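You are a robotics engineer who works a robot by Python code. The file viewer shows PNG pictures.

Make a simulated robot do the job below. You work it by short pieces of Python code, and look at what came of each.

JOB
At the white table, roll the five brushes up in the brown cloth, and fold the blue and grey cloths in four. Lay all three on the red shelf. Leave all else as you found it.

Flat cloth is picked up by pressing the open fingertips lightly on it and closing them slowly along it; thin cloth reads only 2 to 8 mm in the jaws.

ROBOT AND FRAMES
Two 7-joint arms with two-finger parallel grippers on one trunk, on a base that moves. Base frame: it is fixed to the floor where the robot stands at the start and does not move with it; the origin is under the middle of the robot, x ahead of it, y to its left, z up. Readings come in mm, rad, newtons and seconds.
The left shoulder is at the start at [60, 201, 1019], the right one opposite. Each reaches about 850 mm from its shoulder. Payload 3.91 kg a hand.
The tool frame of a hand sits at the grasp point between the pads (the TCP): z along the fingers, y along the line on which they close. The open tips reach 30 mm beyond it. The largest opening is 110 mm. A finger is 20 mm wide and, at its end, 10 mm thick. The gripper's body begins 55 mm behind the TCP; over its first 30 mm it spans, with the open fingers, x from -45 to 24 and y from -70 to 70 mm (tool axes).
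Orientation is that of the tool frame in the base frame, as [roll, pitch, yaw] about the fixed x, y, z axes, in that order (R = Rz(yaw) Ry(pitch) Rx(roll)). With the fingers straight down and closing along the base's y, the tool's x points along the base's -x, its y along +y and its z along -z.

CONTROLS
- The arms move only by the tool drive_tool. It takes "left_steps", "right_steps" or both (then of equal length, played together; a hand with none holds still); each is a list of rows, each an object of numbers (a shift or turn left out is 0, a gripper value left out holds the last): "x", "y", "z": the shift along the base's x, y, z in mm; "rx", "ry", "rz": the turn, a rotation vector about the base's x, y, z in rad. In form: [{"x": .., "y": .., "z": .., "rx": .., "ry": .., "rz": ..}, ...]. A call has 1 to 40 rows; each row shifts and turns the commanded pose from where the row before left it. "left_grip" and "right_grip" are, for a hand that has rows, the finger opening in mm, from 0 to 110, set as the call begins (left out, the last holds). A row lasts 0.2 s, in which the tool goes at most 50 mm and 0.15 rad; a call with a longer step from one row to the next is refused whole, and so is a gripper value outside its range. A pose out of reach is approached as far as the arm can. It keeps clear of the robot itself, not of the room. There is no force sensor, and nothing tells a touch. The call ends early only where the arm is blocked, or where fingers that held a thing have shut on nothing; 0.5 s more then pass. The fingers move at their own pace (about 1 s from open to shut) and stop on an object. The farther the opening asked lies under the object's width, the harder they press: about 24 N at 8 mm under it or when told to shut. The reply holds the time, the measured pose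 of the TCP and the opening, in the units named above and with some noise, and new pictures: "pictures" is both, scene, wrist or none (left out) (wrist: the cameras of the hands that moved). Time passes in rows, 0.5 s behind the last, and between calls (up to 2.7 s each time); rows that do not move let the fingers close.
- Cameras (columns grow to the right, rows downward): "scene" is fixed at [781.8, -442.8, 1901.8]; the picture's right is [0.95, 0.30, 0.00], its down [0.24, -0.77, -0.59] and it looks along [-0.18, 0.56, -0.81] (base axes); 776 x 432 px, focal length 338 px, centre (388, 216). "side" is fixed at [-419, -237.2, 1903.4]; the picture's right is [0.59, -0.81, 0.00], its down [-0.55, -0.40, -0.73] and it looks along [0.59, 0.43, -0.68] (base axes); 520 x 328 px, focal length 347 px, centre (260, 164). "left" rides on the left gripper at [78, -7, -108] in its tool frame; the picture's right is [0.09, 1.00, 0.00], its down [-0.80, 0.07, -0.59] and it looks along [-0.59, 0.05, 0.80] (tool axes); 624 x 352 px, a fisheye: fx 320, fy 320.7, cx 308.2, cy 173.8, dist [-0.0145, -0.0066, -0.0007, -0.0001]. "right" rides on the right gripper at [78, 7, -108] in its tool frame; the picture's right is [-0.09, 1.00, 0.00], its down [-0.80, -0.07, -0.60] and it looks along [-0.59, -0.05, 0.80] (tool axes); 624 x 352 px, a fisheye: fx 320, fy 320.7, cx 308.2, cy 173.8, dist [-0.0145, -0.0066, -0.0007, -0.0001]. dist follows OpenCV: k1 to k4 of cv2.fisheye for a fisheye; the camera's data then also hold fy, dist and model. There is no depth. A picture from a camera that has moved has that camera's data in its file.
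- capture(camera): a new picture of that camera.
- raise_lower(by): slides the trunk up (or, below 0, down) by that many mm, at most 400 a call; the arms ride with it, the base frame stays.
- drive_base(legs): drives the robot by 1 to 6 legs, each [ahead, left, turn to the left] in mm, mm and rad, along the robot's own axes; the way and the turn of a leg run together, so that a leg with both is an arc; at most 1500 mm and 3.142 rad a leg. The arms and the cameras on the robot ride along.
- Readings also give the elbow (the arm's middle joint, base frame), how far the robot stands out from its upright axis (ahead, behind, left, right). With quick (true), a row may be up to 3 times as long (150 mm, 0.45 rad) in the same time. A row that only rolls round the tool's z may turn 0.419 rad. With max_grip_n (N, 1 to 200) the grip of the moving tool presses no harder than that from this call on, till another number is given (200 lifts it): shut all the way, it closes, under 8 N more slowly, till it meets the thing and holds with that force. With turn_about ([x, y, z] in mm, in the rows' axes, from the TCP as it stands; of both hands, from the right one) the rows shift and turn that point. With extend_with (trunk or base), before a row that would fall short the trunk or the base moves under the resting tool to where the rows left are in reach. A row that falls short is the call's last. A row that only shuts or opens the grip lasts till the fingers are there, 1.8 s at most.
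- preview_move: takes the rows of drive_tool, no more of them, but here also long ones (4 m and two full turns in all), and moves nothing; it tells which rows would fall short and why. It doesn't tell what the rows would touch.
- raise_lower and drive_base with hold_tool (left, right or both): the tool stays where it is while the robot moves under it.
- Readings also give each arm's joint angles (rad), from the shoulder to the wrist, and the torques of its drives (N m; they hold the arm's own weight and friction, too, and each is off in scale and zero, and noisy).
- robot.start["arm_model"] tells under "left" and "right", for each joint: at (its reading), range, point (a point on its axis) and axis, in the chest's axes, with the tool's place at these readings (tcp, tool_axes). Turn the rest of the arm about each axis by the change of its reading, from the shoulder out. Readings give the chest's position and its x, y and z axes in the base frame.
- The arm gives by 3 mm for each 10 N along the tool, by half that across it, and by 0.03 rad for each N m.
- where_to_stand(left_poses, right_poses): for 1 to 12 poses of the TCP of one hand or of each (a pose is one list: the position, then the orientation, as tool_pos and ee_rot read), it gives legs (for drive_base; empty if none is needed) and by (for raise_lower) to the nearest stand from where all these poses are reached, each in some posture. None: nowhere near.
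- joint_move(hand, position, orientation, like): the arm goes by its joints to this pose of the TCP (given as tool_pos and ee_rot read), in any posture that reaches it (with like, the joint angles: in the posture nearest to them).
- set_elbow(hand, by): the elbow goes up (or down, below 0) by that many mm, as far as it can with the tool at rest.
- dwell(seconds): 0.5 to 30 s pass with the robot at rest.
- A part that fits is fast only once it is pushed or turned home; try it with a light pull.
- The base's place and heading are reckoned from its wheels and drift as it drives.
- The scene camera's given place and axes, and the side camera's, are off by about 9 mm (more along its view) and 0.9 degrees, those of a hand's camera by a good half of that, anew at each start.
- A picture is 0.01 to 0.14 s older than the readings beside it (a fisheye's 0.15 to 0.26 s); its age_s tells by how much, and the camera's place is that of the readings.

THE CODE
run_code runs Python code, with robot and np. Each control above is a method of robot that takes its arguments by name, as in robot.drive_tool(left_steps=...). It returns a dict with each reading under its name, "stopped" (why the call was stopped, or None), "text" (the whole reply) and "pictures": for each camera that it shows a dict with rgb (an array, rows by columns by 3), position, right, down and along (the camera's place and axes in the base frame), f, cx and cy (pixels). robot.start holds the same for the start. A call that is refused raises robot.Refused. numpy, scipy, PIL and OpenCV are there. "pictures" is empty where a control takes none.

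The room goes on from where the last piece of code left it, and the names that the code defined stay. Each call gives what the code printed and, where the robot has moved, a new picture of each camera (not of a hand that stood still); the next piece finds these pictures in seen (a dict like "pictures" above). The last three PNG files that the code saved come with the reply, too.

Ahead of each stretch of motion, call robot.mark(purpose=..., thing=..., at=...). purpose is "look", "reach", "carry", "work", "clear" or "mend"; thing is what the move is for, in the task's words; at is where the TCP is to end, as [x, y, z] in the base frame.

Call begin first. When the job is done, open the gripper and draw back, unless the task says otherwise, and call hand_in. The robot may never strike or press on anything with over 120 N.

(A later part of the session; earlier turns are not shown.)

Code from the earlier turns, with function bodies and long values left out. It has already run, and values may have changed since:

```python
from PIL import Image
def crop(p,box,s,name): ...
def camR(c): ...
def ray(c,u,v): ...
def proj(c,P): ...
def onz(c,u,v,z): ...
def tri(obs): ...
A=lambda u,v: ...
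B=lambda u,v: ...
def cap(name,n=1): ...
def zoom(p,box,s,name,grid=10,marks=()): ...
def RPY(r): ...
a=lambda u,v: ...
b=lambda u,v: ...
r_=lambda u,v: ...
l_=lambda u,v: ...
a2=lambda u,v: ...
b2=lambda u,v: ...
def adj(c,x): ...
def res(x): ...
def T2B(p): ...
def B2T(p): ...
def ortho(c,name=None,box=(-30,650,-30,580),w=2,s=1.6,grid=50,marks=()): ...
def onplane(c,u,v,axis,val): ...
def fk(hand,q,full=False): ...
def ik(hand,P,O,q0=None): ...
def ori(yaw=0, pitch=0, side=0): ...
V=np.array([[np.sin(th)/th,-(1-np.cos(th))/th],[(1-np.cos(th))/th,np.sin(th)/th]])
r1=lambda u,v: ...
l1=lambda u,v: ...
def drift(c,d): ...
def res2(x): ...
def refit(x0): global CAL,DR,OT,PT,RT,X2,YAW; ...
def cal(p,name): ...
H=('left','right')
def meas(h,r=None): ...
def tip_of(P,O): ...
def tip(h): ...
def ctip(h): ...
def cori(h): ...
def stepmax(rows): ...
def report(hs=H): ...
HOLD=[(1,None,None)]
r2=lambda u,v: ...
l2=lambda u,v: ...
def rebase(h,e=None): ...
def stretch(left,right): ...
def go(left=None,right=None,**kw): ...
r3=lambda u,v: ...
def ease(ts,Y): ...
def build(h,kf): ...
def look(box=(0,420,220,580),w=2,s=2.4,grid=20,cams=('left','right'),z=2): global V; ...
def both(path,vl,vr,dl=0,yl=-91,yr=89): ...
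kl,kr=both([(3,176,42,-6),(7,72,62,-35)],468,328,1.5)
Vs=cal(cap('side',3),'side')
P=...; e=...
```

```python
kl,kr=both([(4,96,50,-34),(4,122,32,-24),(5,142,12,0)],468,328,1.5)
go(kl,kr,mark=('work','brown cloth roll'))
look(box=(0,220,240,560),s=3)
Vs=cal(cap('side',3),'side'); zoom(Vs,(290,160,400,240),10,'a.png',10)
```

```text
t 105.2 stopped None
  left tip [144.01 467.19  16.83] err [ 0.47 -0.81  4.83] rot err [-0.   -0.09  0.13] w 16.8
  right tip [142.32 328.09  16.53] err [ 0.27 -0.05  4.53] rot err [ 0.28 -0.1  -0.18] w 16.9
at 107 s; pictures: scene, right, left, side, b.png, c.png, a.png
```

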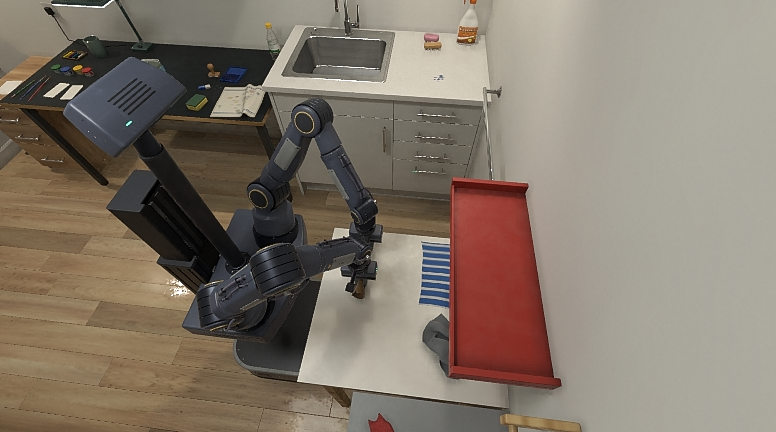

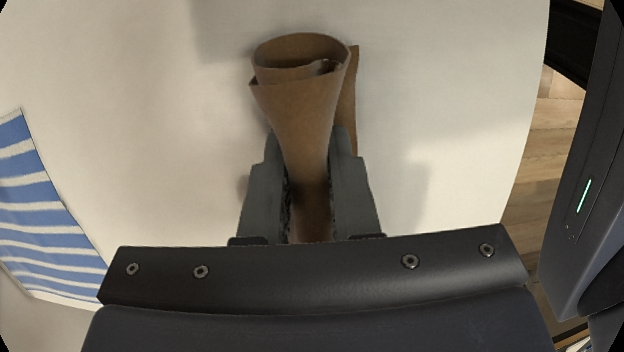

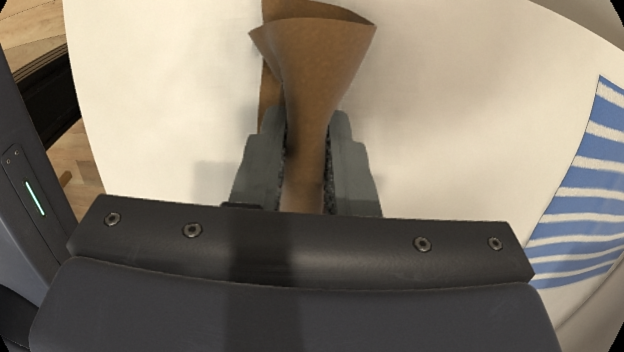

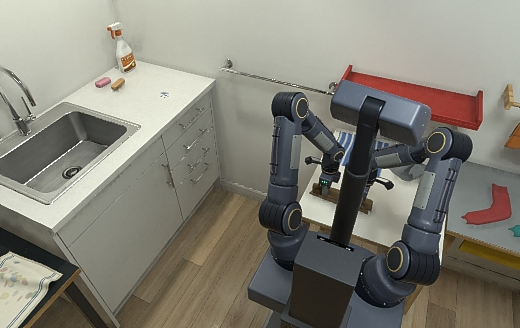

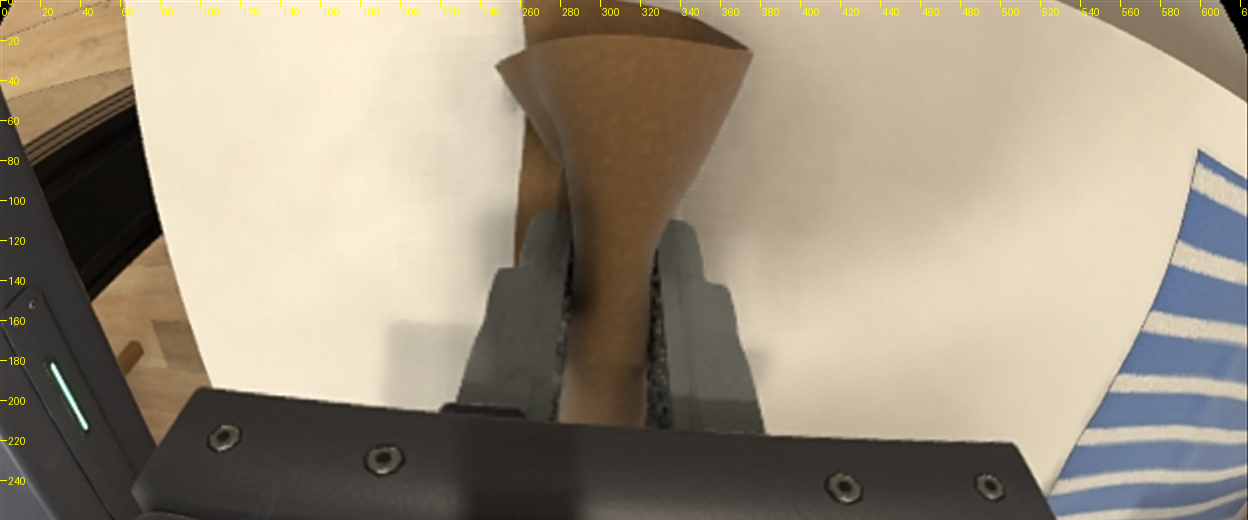

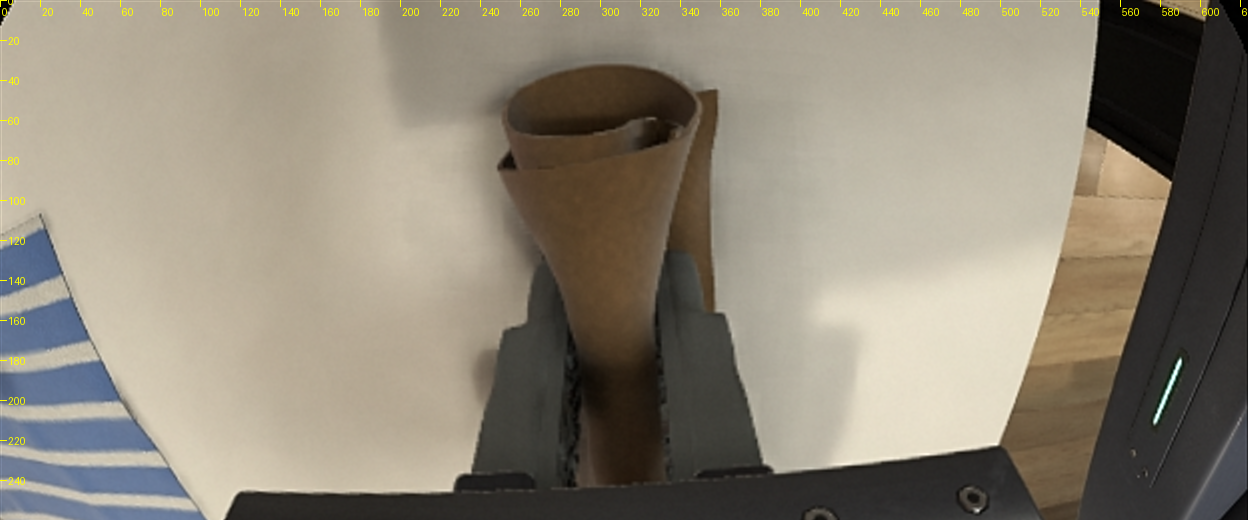

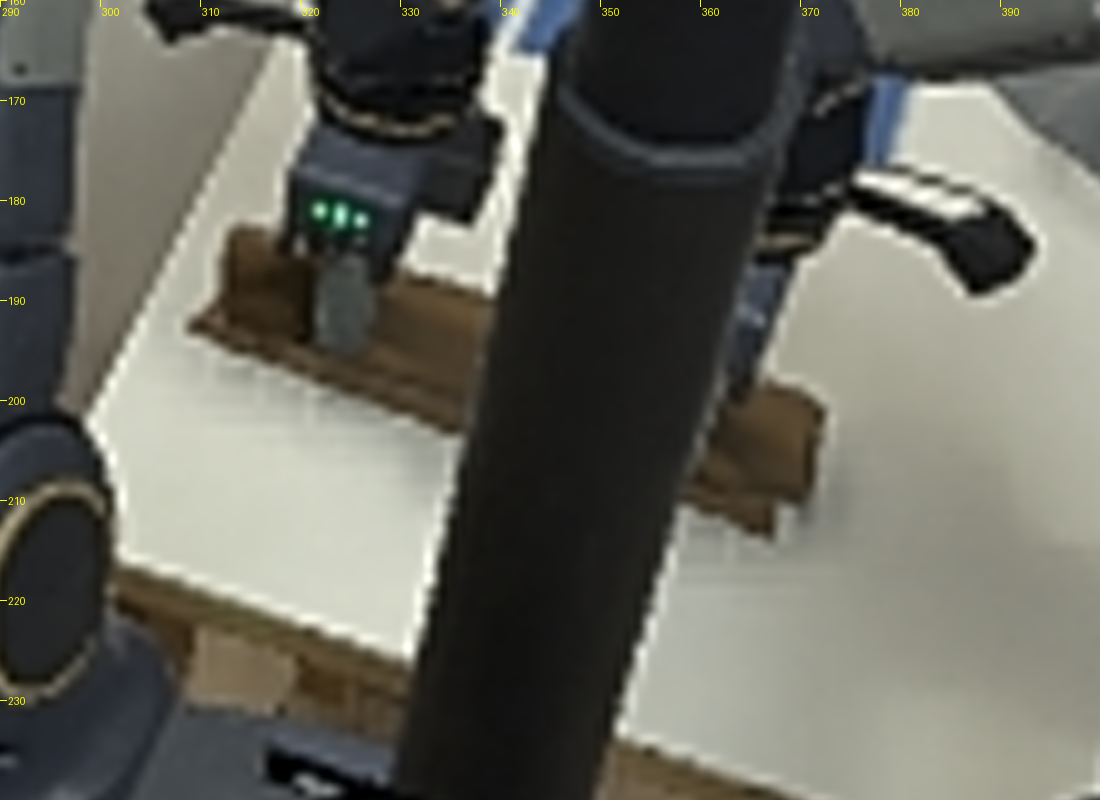

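```python
go([(2,None,None)],[(2,None,None)],lg=46,rg=46,mark=('clear','brown cloth roll'))
V1={n:cal(cap(n),n) for n in H}
go([(4,[150,470,62],None)],[(4,[148,326,62],None)],lg=56,rg=56)
look(box=(40,260,240,560),s=3)
im=np.hstack([V1['left']['rgb'][:240,160:460],V1['right']['rgb'][:240,160:460]]); Image.fromarray(im).resize((1200,480),Image.BICUBIC).save('a.png')
```

```text
t 108.5 stopped None
  left tip [143.72 468.5   10.93] err [ 0.23  0.56 -1.07] rot err [-0.11  0.03  0.08] w 45.8
  right tip [142.08 327.47  10.73] err [ 0.06 -0.62 -1.27] rot err [ 0.17 -0.04  0.22] w 45.9
t 110.1 stopped None
  left tip [149.95 470.12  61.53] err [-0.04  0.18 -0.47] rot err [-0.11  0.03  0.08] w 55.8
  right tip [147.82 326.12  60.93] err [-0.2   0.03 -1.07] rot err [ 0.17 -0.04  0.34] w 55.9
at 110 s; pictures: scene, right, left, side, b.png, c.png, a.png
```

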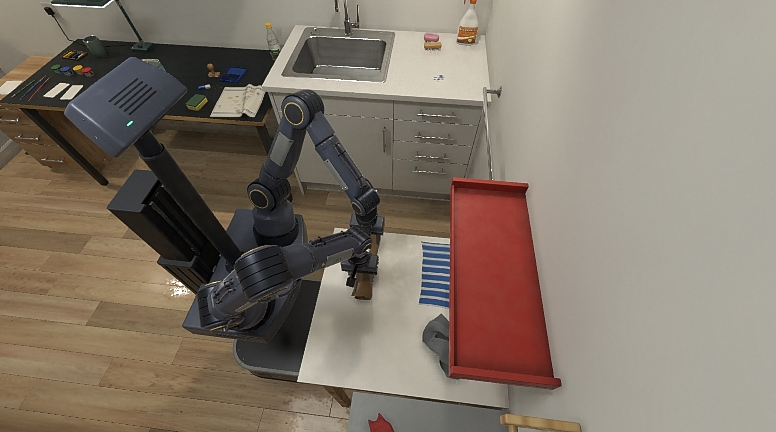

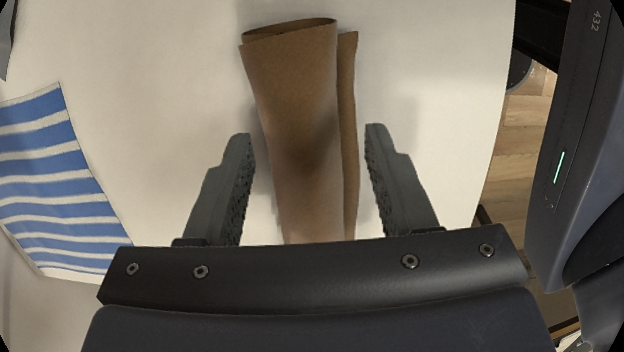

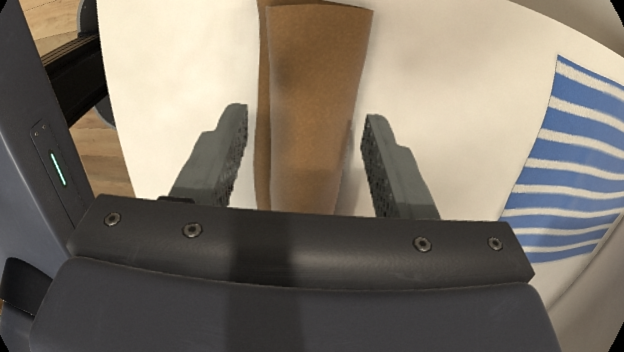

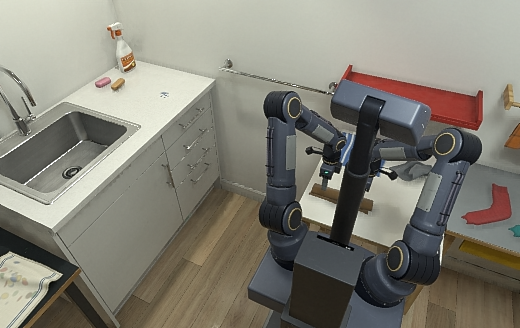

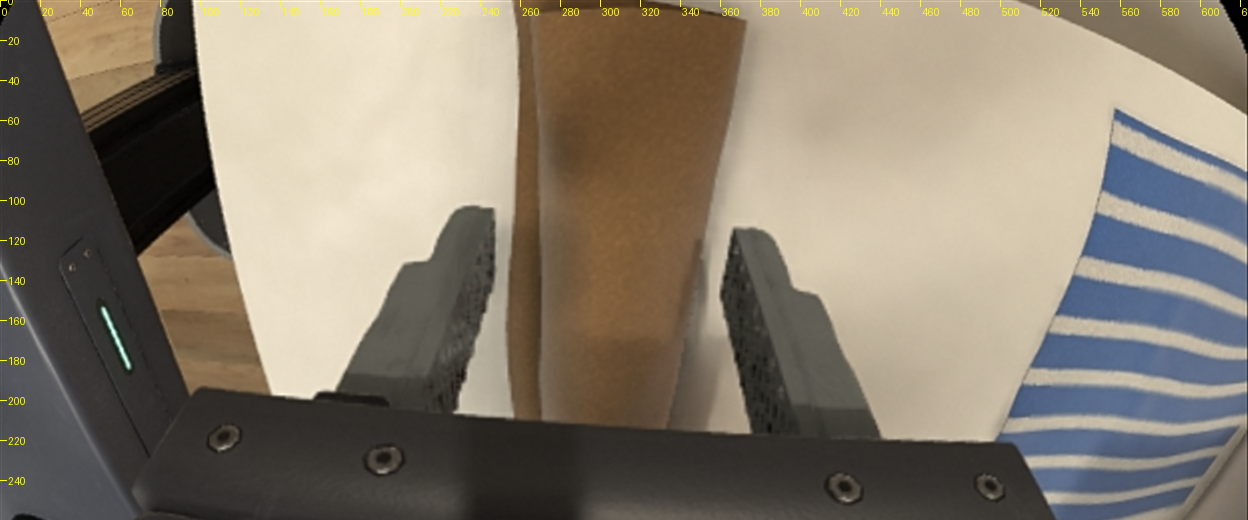

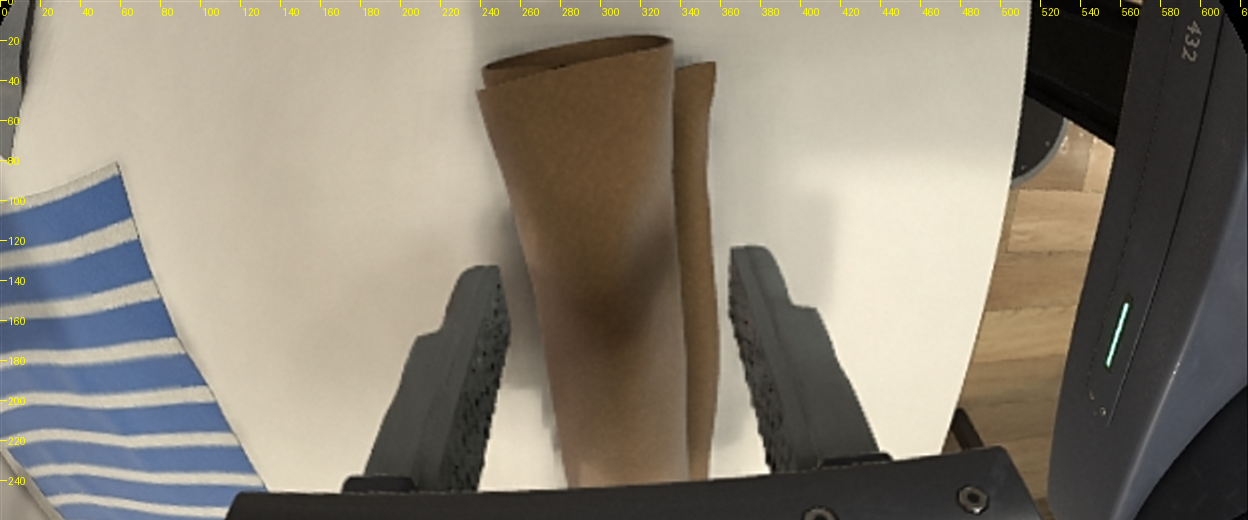

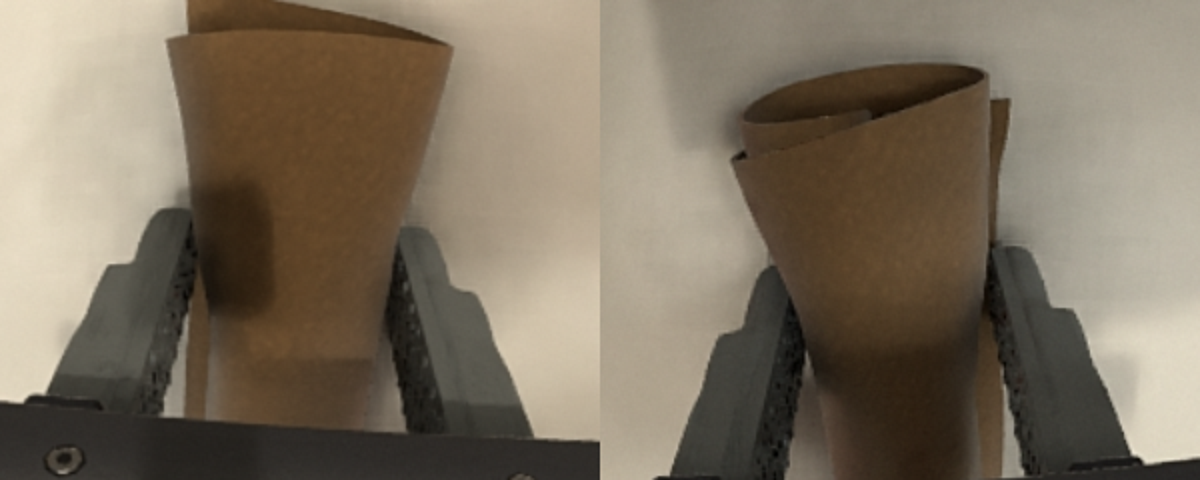

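```python
go([(8,[344,505,36],ori(-91)),(4,[352,507,1.5],ori(-91))],[(8,[347,302,36],ori(90)),(4,[355,300,1.5],ori(90))],lg=27,rg=27,mark=('reach','blue cloth'))
look(box=(80,460,220,560),s=2.6)
```

```text
t 112.9 stopped None
  left tip [351.52 507.28   3.33] err [-0.53  0.28  1.83] rot err [-0.   -0.09  0.08] w 26.6
  right tip [355.03 300.3    3.83] err [-0.17  0.15  2.33] rot err [ 0.29 -0.38 -0.26] w 26.8
at 113 s; pictures: scene, right, left, side, a.png, b.png, c.png
```

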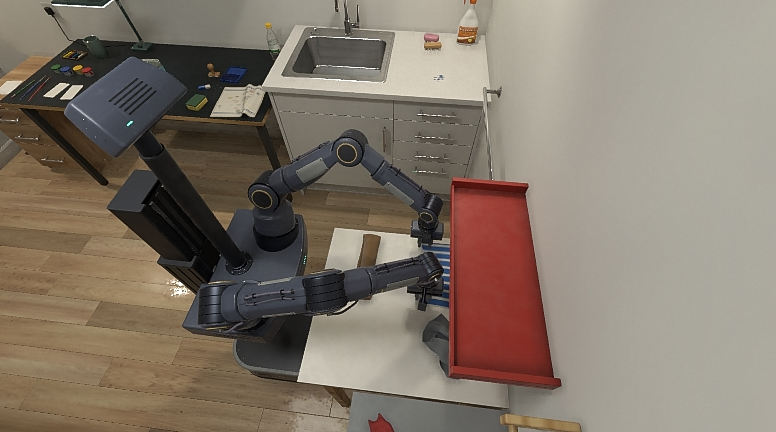

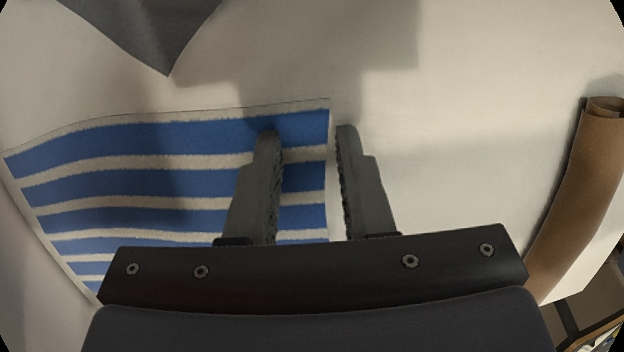

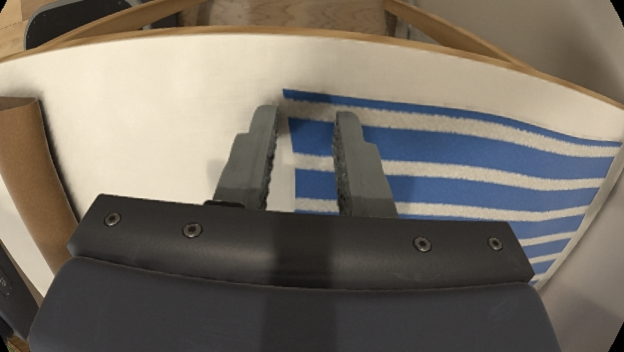

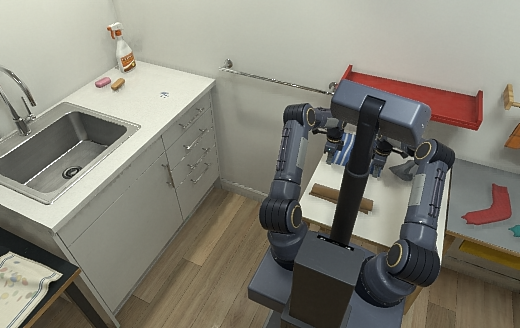

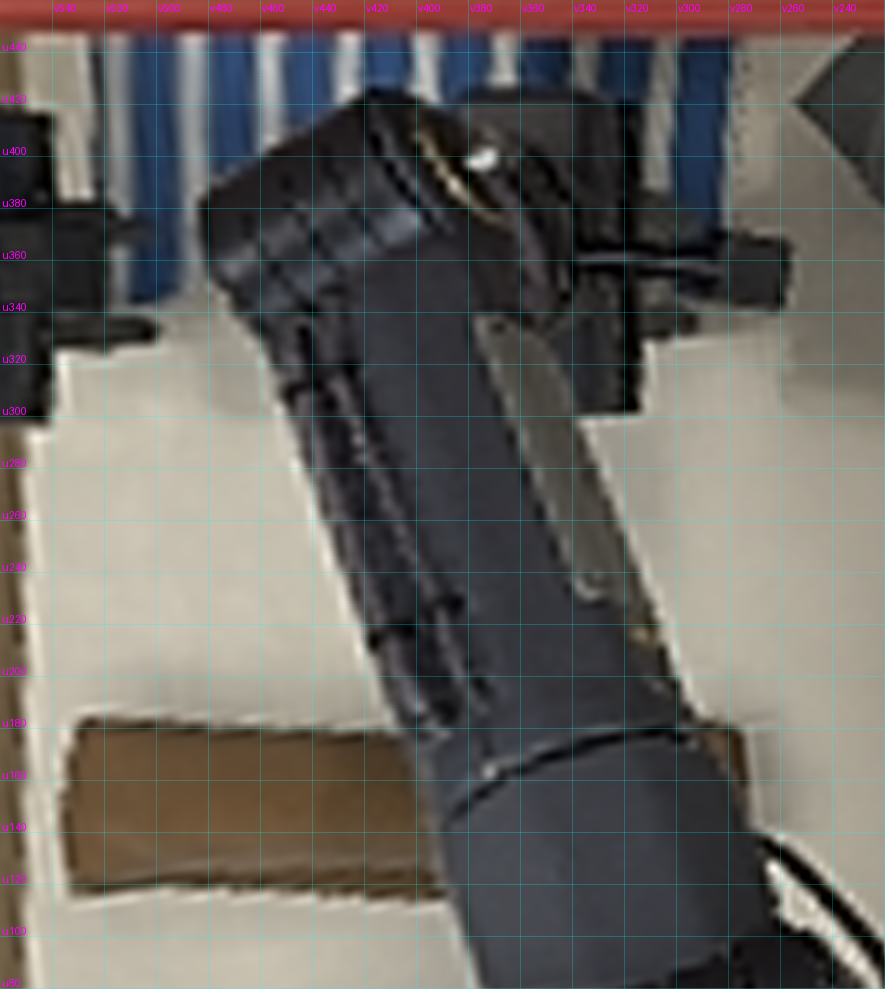

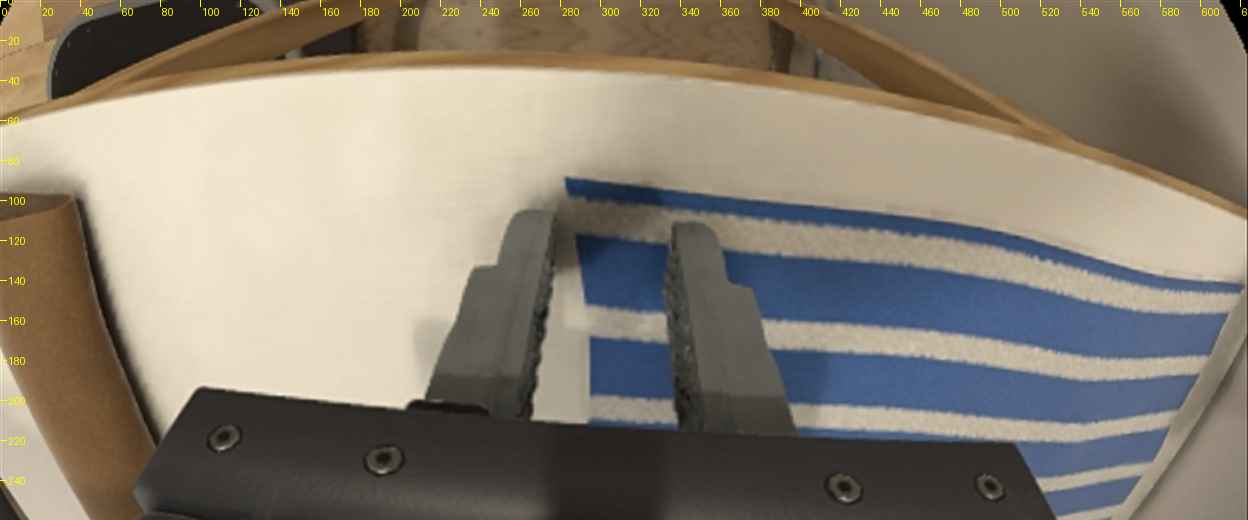

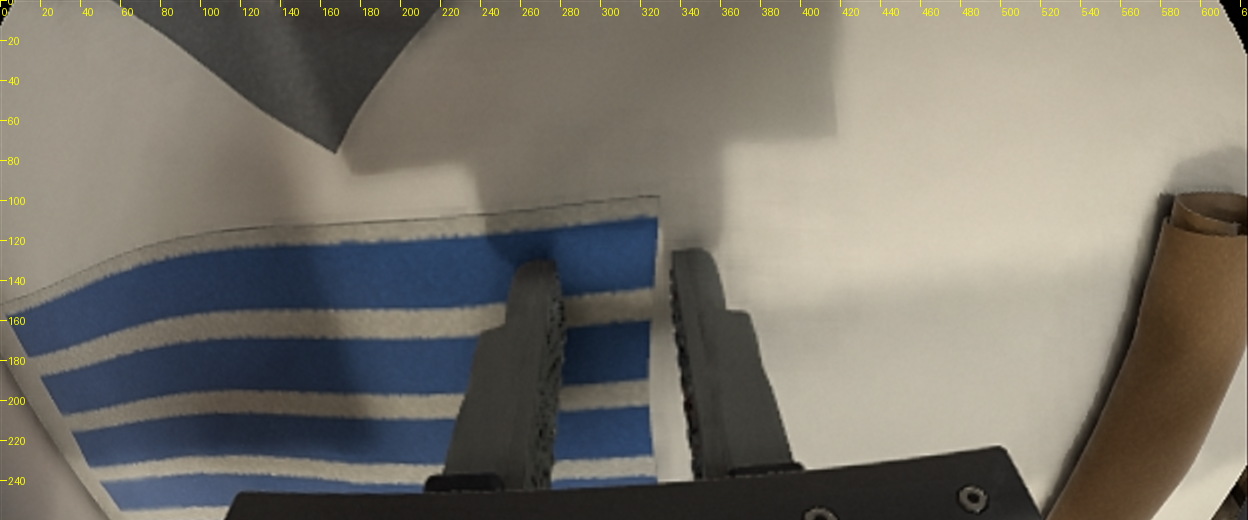

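```python
print('corners',onplane(V['left'],282.5,88.5,2,3),onplane(V['right'],329,98,2,3),'far',onplane(V['left'],621,143,2,3),onplane(V['right'],1,153,2,3))
go([(5,[364.5,507,1.5],None)],[(5,[367.5,300,1.5],None)],lg=0,rg=0,max_grip_n=20,mark=('work','blue cloth'))
def wl(box=(160,0,460,240),s=2,name='b.png'):
    global V
    V={n:cal(cap(n,2),n) for n in ('left','right','scene')}
    x0,y0,x1,y1=box; im=np.hstack([V[h]['rgb'][y0:y1,x0:x1] for h in H]); Image.fromarray(im).resize((int(im.shape[1]*s),int(im.shape[0]*s)),Image.BICUBIC).save(name)
wl()
```

```text
corners [339.71 526.06   3.  ] [342.59 275.85   3.  ] far [591.29 524.94   3.  ] [590.11 278.25   3.  ]
t 114.3 stopped None
  left tip [363.5  506.77   3.43] err [-0.98 -0.18  1.93] rot err [-0.11  0.03  0.08] w 0.0
  right tip [366.55 300.45   3.93] err [-1.12  0.3   2.43] rot err [ 0.29 -0.32 -0.15] w 1.8
at 114 s; pictures: scene, right, left, side, b.png
```

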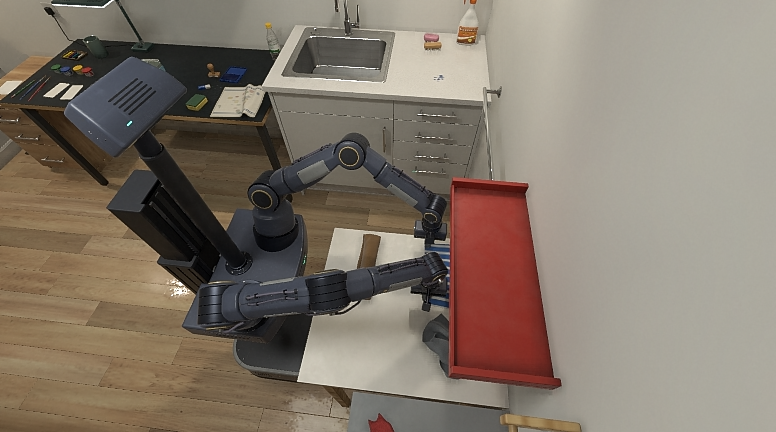

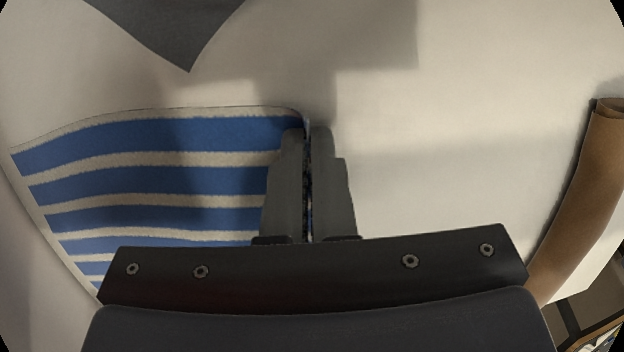

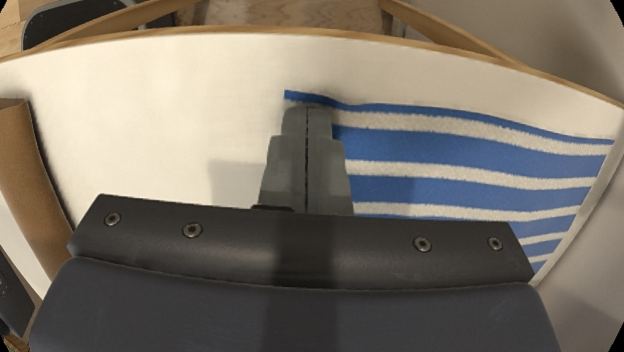

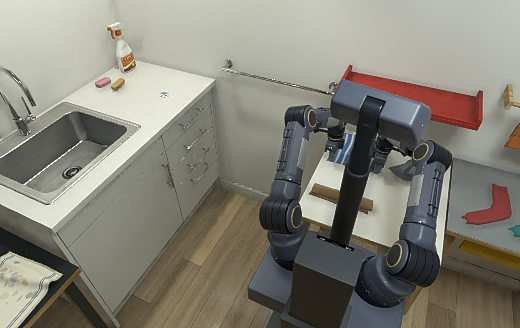

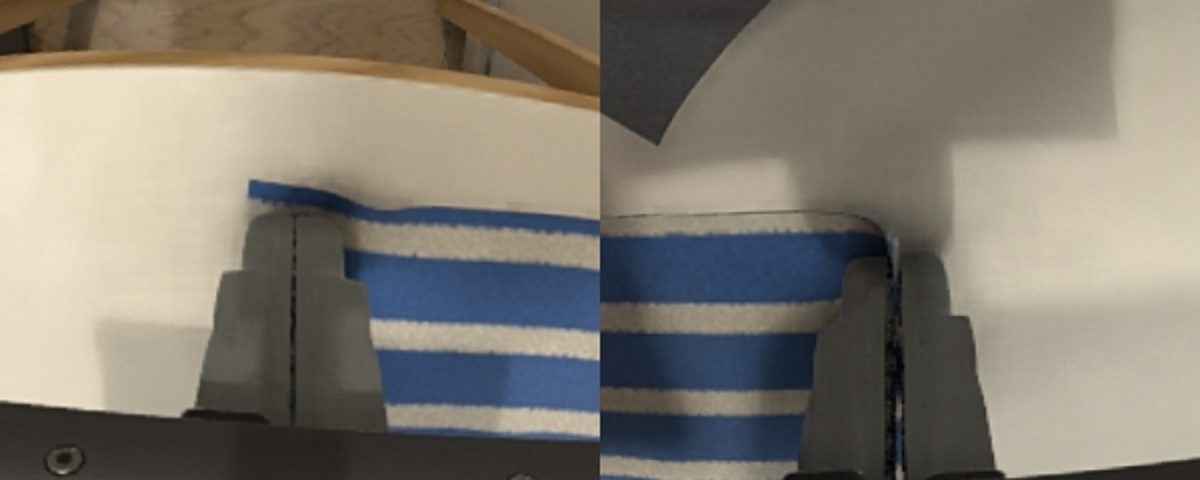

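```python
go(left=[(2,[364.5,506,10],None)],mark=('mend','blue cloth'),quiet=True)
go(left=[(3,[365,503,12],None)],lg=38)
c=cal(cap('left',2),'left'); ortho(c,'a.png',box=(310,420,440,560),w=3,s=8,grid=10); zoom(c,(200,40,420,220),5,'b.png',20)
```

```text
t 116.7 stopped None
  left tip [364.82 503.14  10.93] err [-0.17  0.2  -1.07] rot err [-0.11  0.03  0.08] w 37.9
at 117 s; pictures: scene, left, side, a.png, b.png
```

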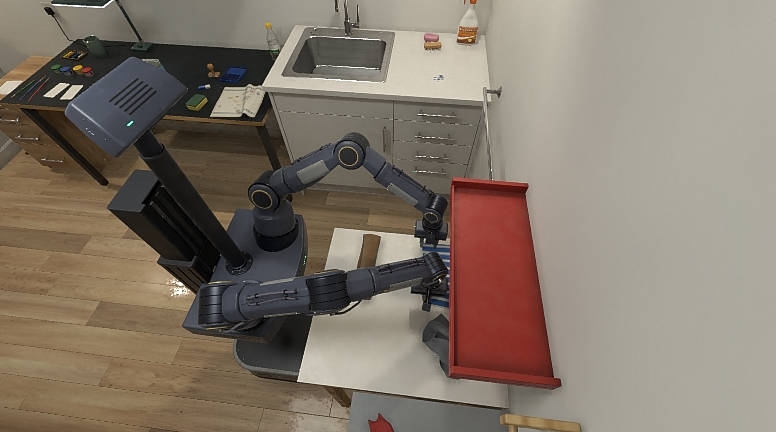

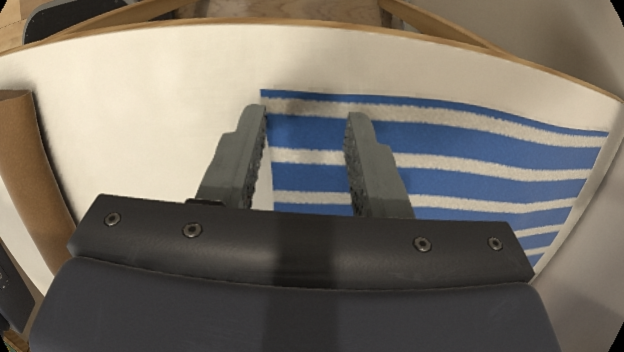

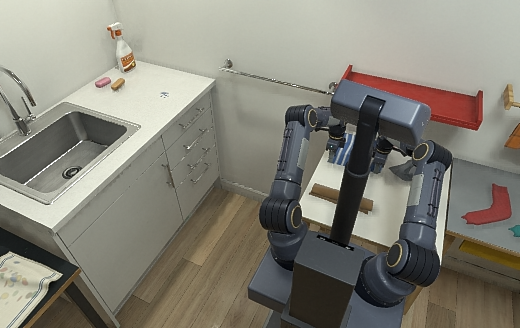

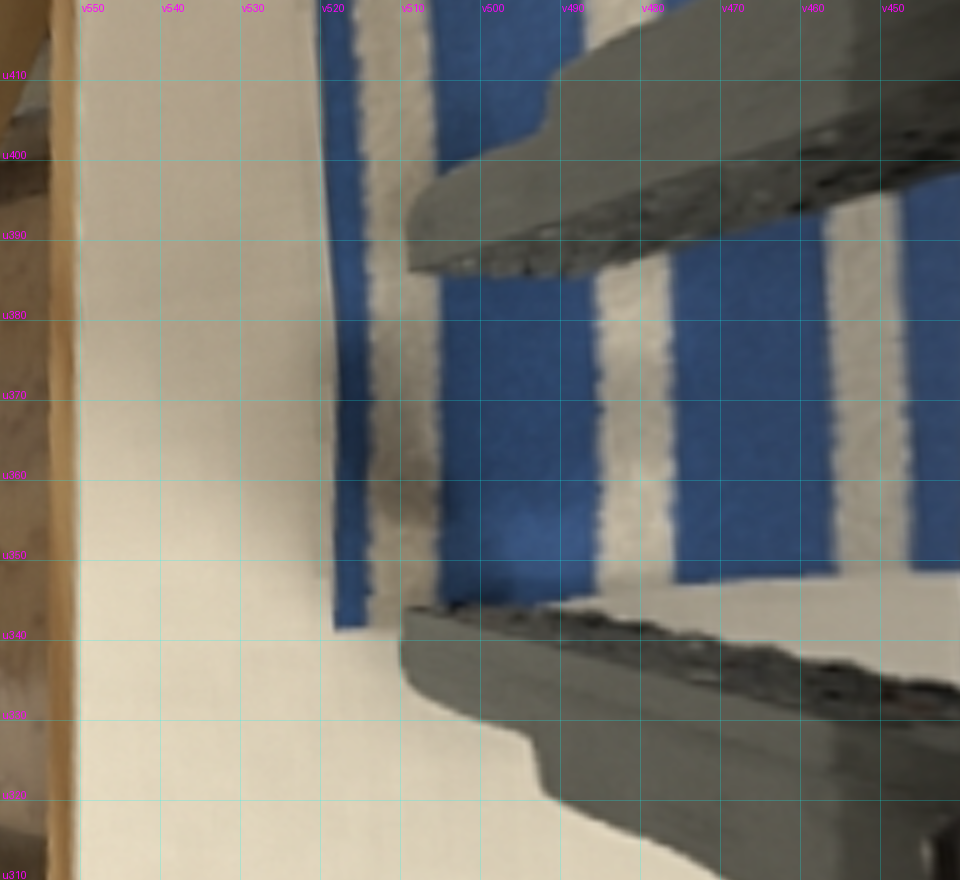

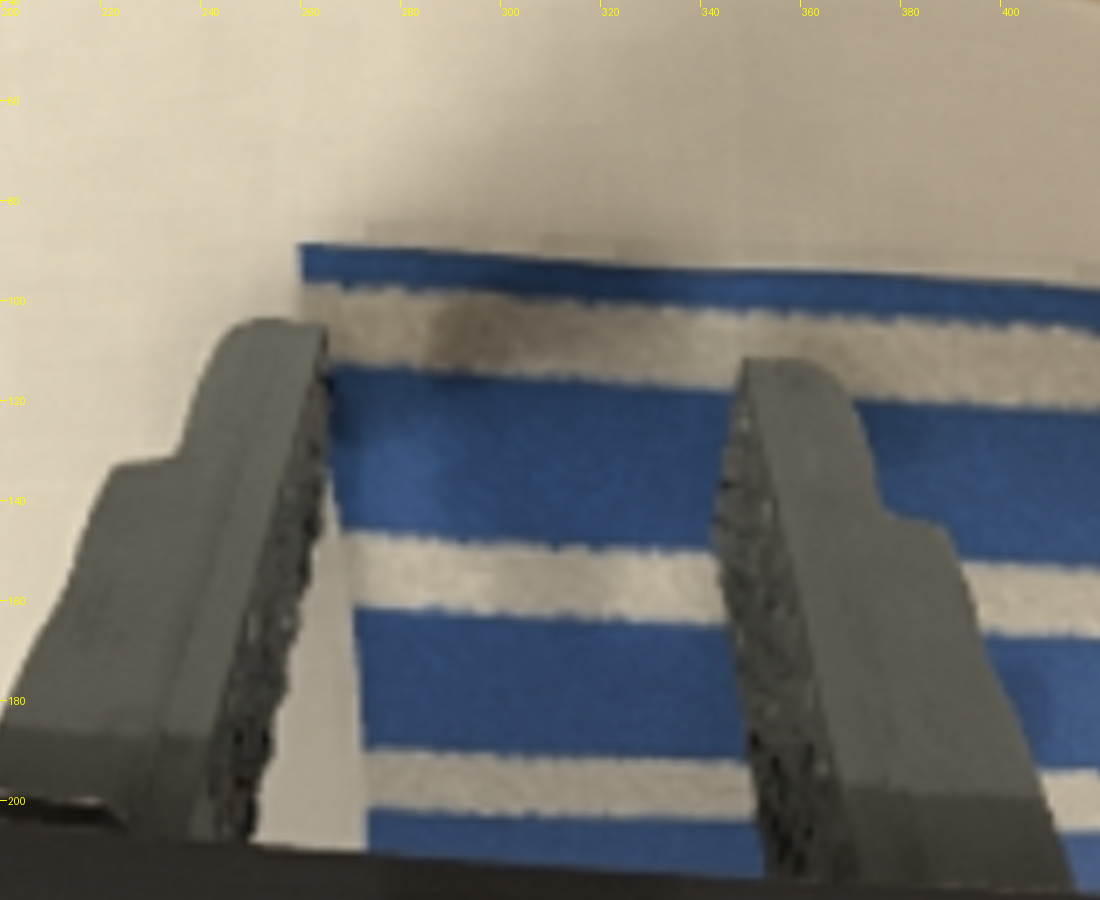

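```python
go(left=[(3,[360.5,501,1.8],ori(-91,1.5))],mark=('mend','blue cloth'))
go(left=[(6,[377,501,1.8],None)],lg=0,max_grip_n=20)
wl()
```

```text
t 117.7 stopped None
  left tip [360.86 501.44   3.74] err [0.37 0.39 1.94] rot err [0.09 0.03 0.08] w 37.6
t 119.1 stopped None
  left tip [376.47 501.35   3.33] err [-0.42  0.43  1.54] rot err [-0.14  0.21 -0.04] w 0.0
at 119 s; pictures: scene, left, side, b.png
```

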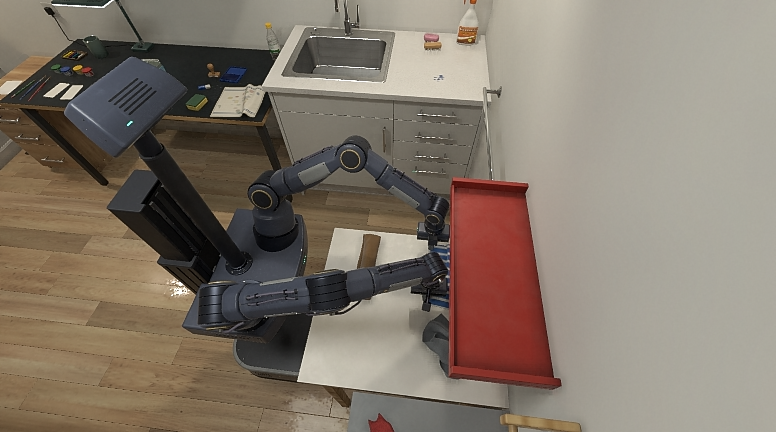

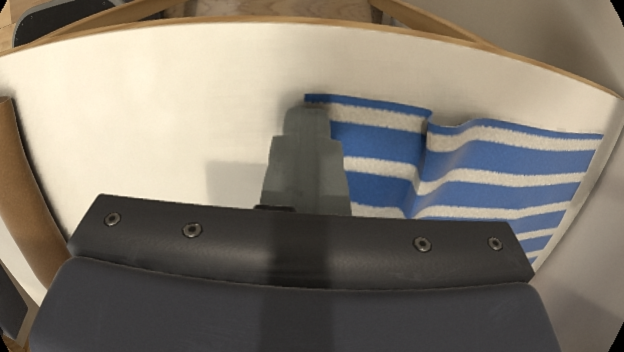

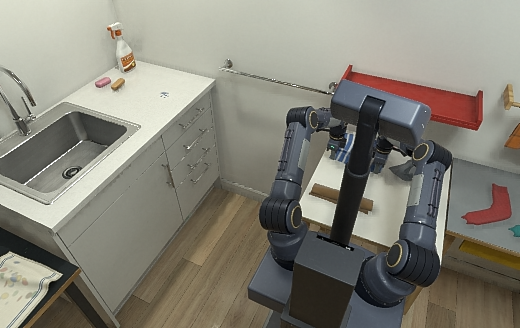

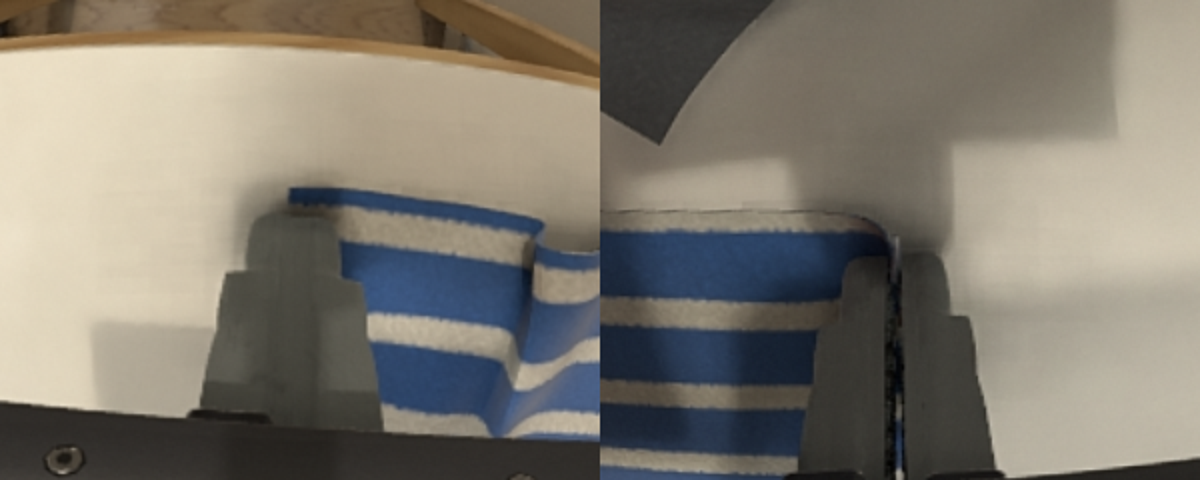

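```python
go(left=[(2,[376,501,10],None)],mark=('mend','blue cloth'),quiet=True)
go(left=[(3,[380,500,13],ori(-91,0))],lg=32)
c=cal(cap('left',2),'left'); ortho(c,'a.png',box=(330,480,430,560),w=3,s=7,grid=10); zoom(c,(200,40,520,220),3.6,'b.png',20)
```

```text
t 120.8 stopped None
  left tip [379.69 500.45  12.73] err [-0.32  0.45 -0.27] rot err [-0.   -0.02 -0.04] w 31.9
at 121 s; pictures: scene, left, side, a.png, b.png
```

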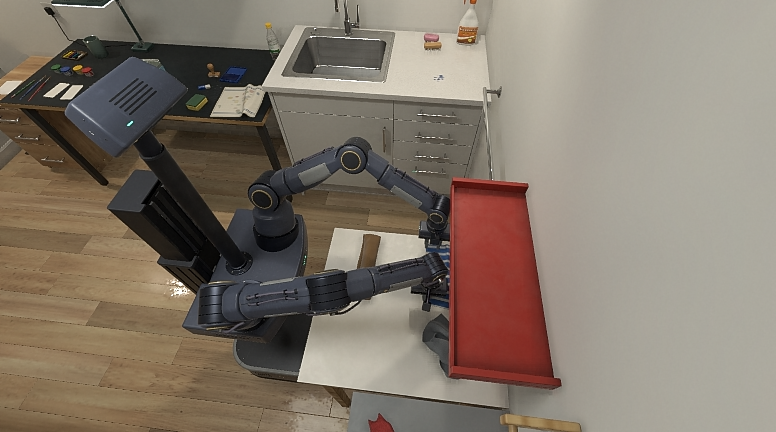

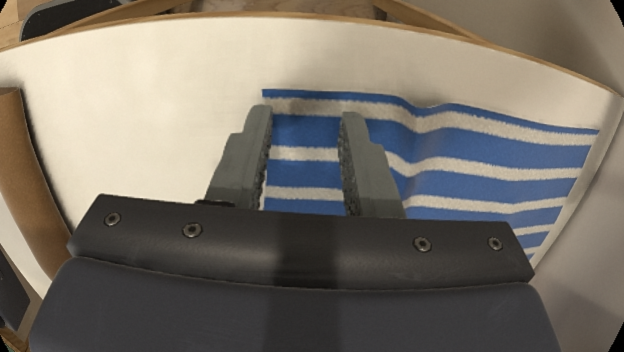

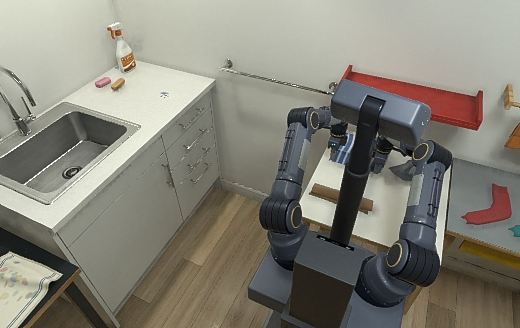

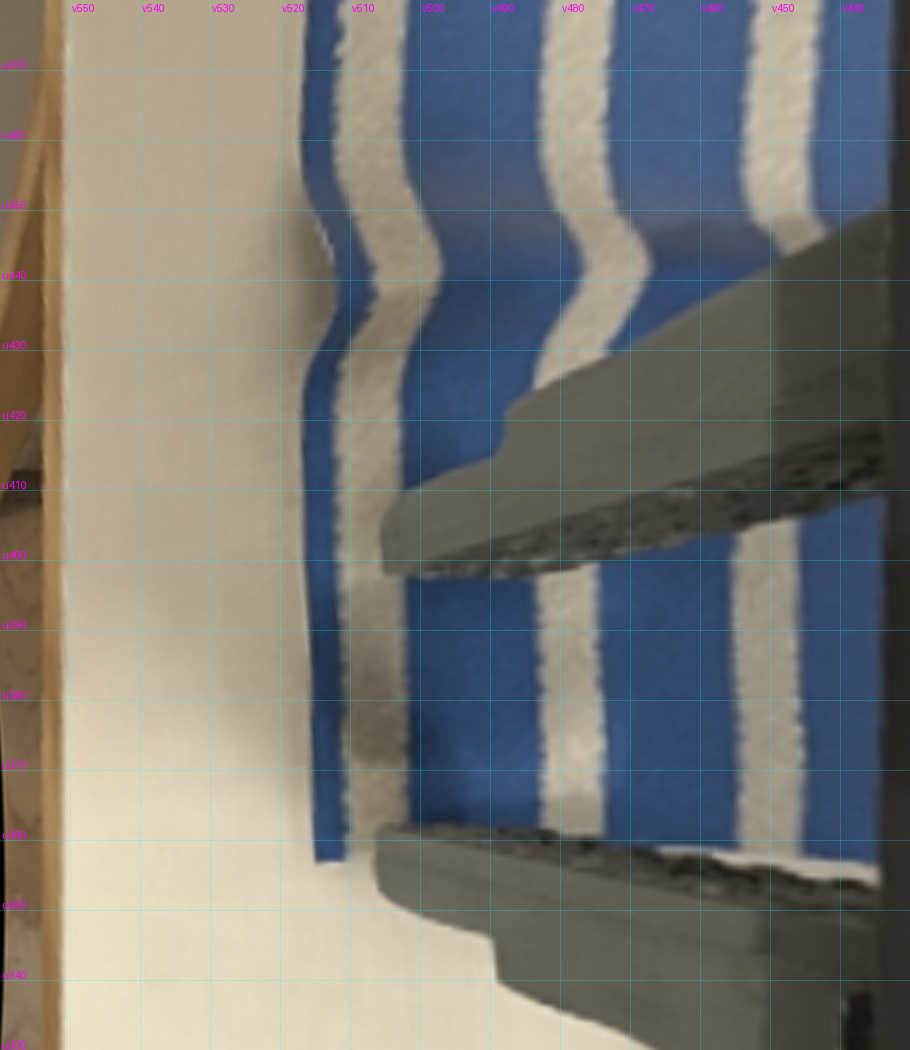

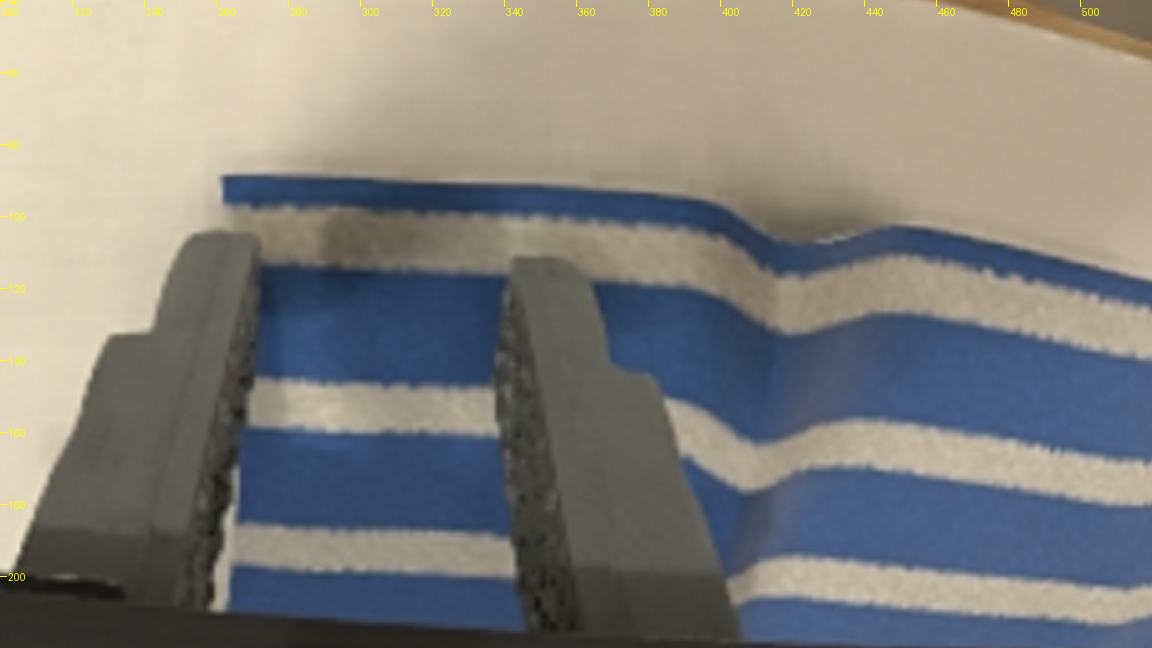

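```python
go(left=[(3,[381,499,0.5],None)],mark=('mend','blue cloth'))
go(left=HOLD,lg=0,max_grip_n=20)
wl()
```

```text
t 121.8 stopped None
  left tip [380.77 499.53   3.43] err [-0.28  0.53  2.93] rot err [-0.   -0.09 -0.04] w 31.9
t 123.4 stopped None
  left tip [381.42 499.62   3.43] err [0.25 0.63 2.93] rot err [-0.01 -0.32 -0.04] w 1.9
at 123 s; pictures: scene, left, side, b.png
```

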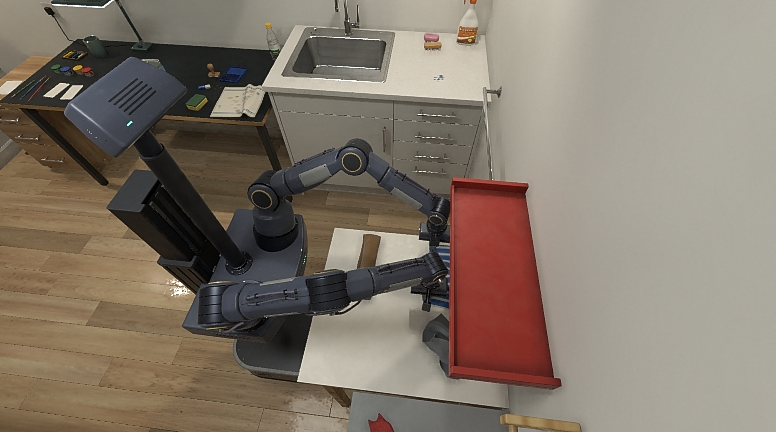

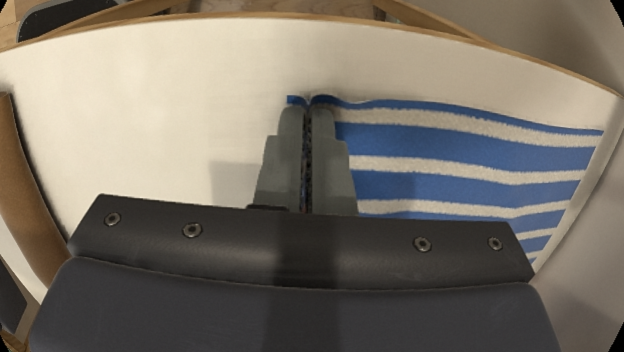

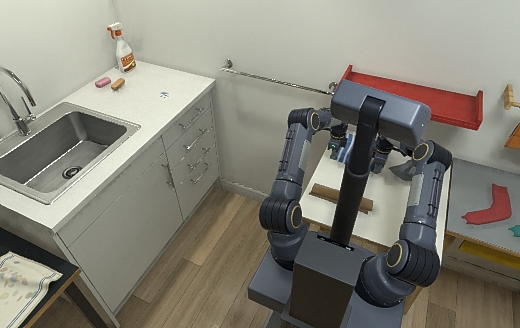

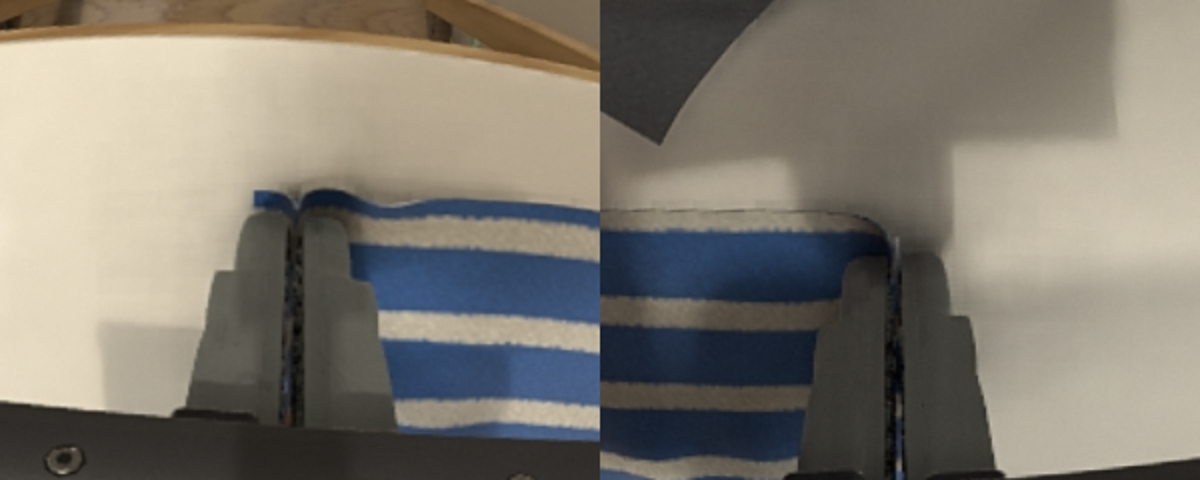

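```python
kl=[(3,[358,502,12],ori(-91,3)),(6,[262,505,45],ori(-91,6)),(6,[166,505,66],ori(-91,4))]
kr=[(3,[344,300,12],ori(90,3)),(6,[248,300,45],ori(90,6)),(6,[152,300,66],ori(90,4))]
go(kl,kr,mark=('work','blue cloth'))
look(box=(100,460,220,560),s=2.8,w=3)
```

```text
t 126.9 stopped None
  left tip [165.53 505.01  65.31] err [-0.59  0.04 -0.7 ] rot err [-0.07 -0.22  0.07] w 1.9
  right tip [151.51 300.18  65.01] err [-0.6   0.24 -1.  ] rot err [-0.11 -0.22 -0.03] w 1.8
at 127 s; pictures: scene, right, left, side, a.png, b.png, c.png
```

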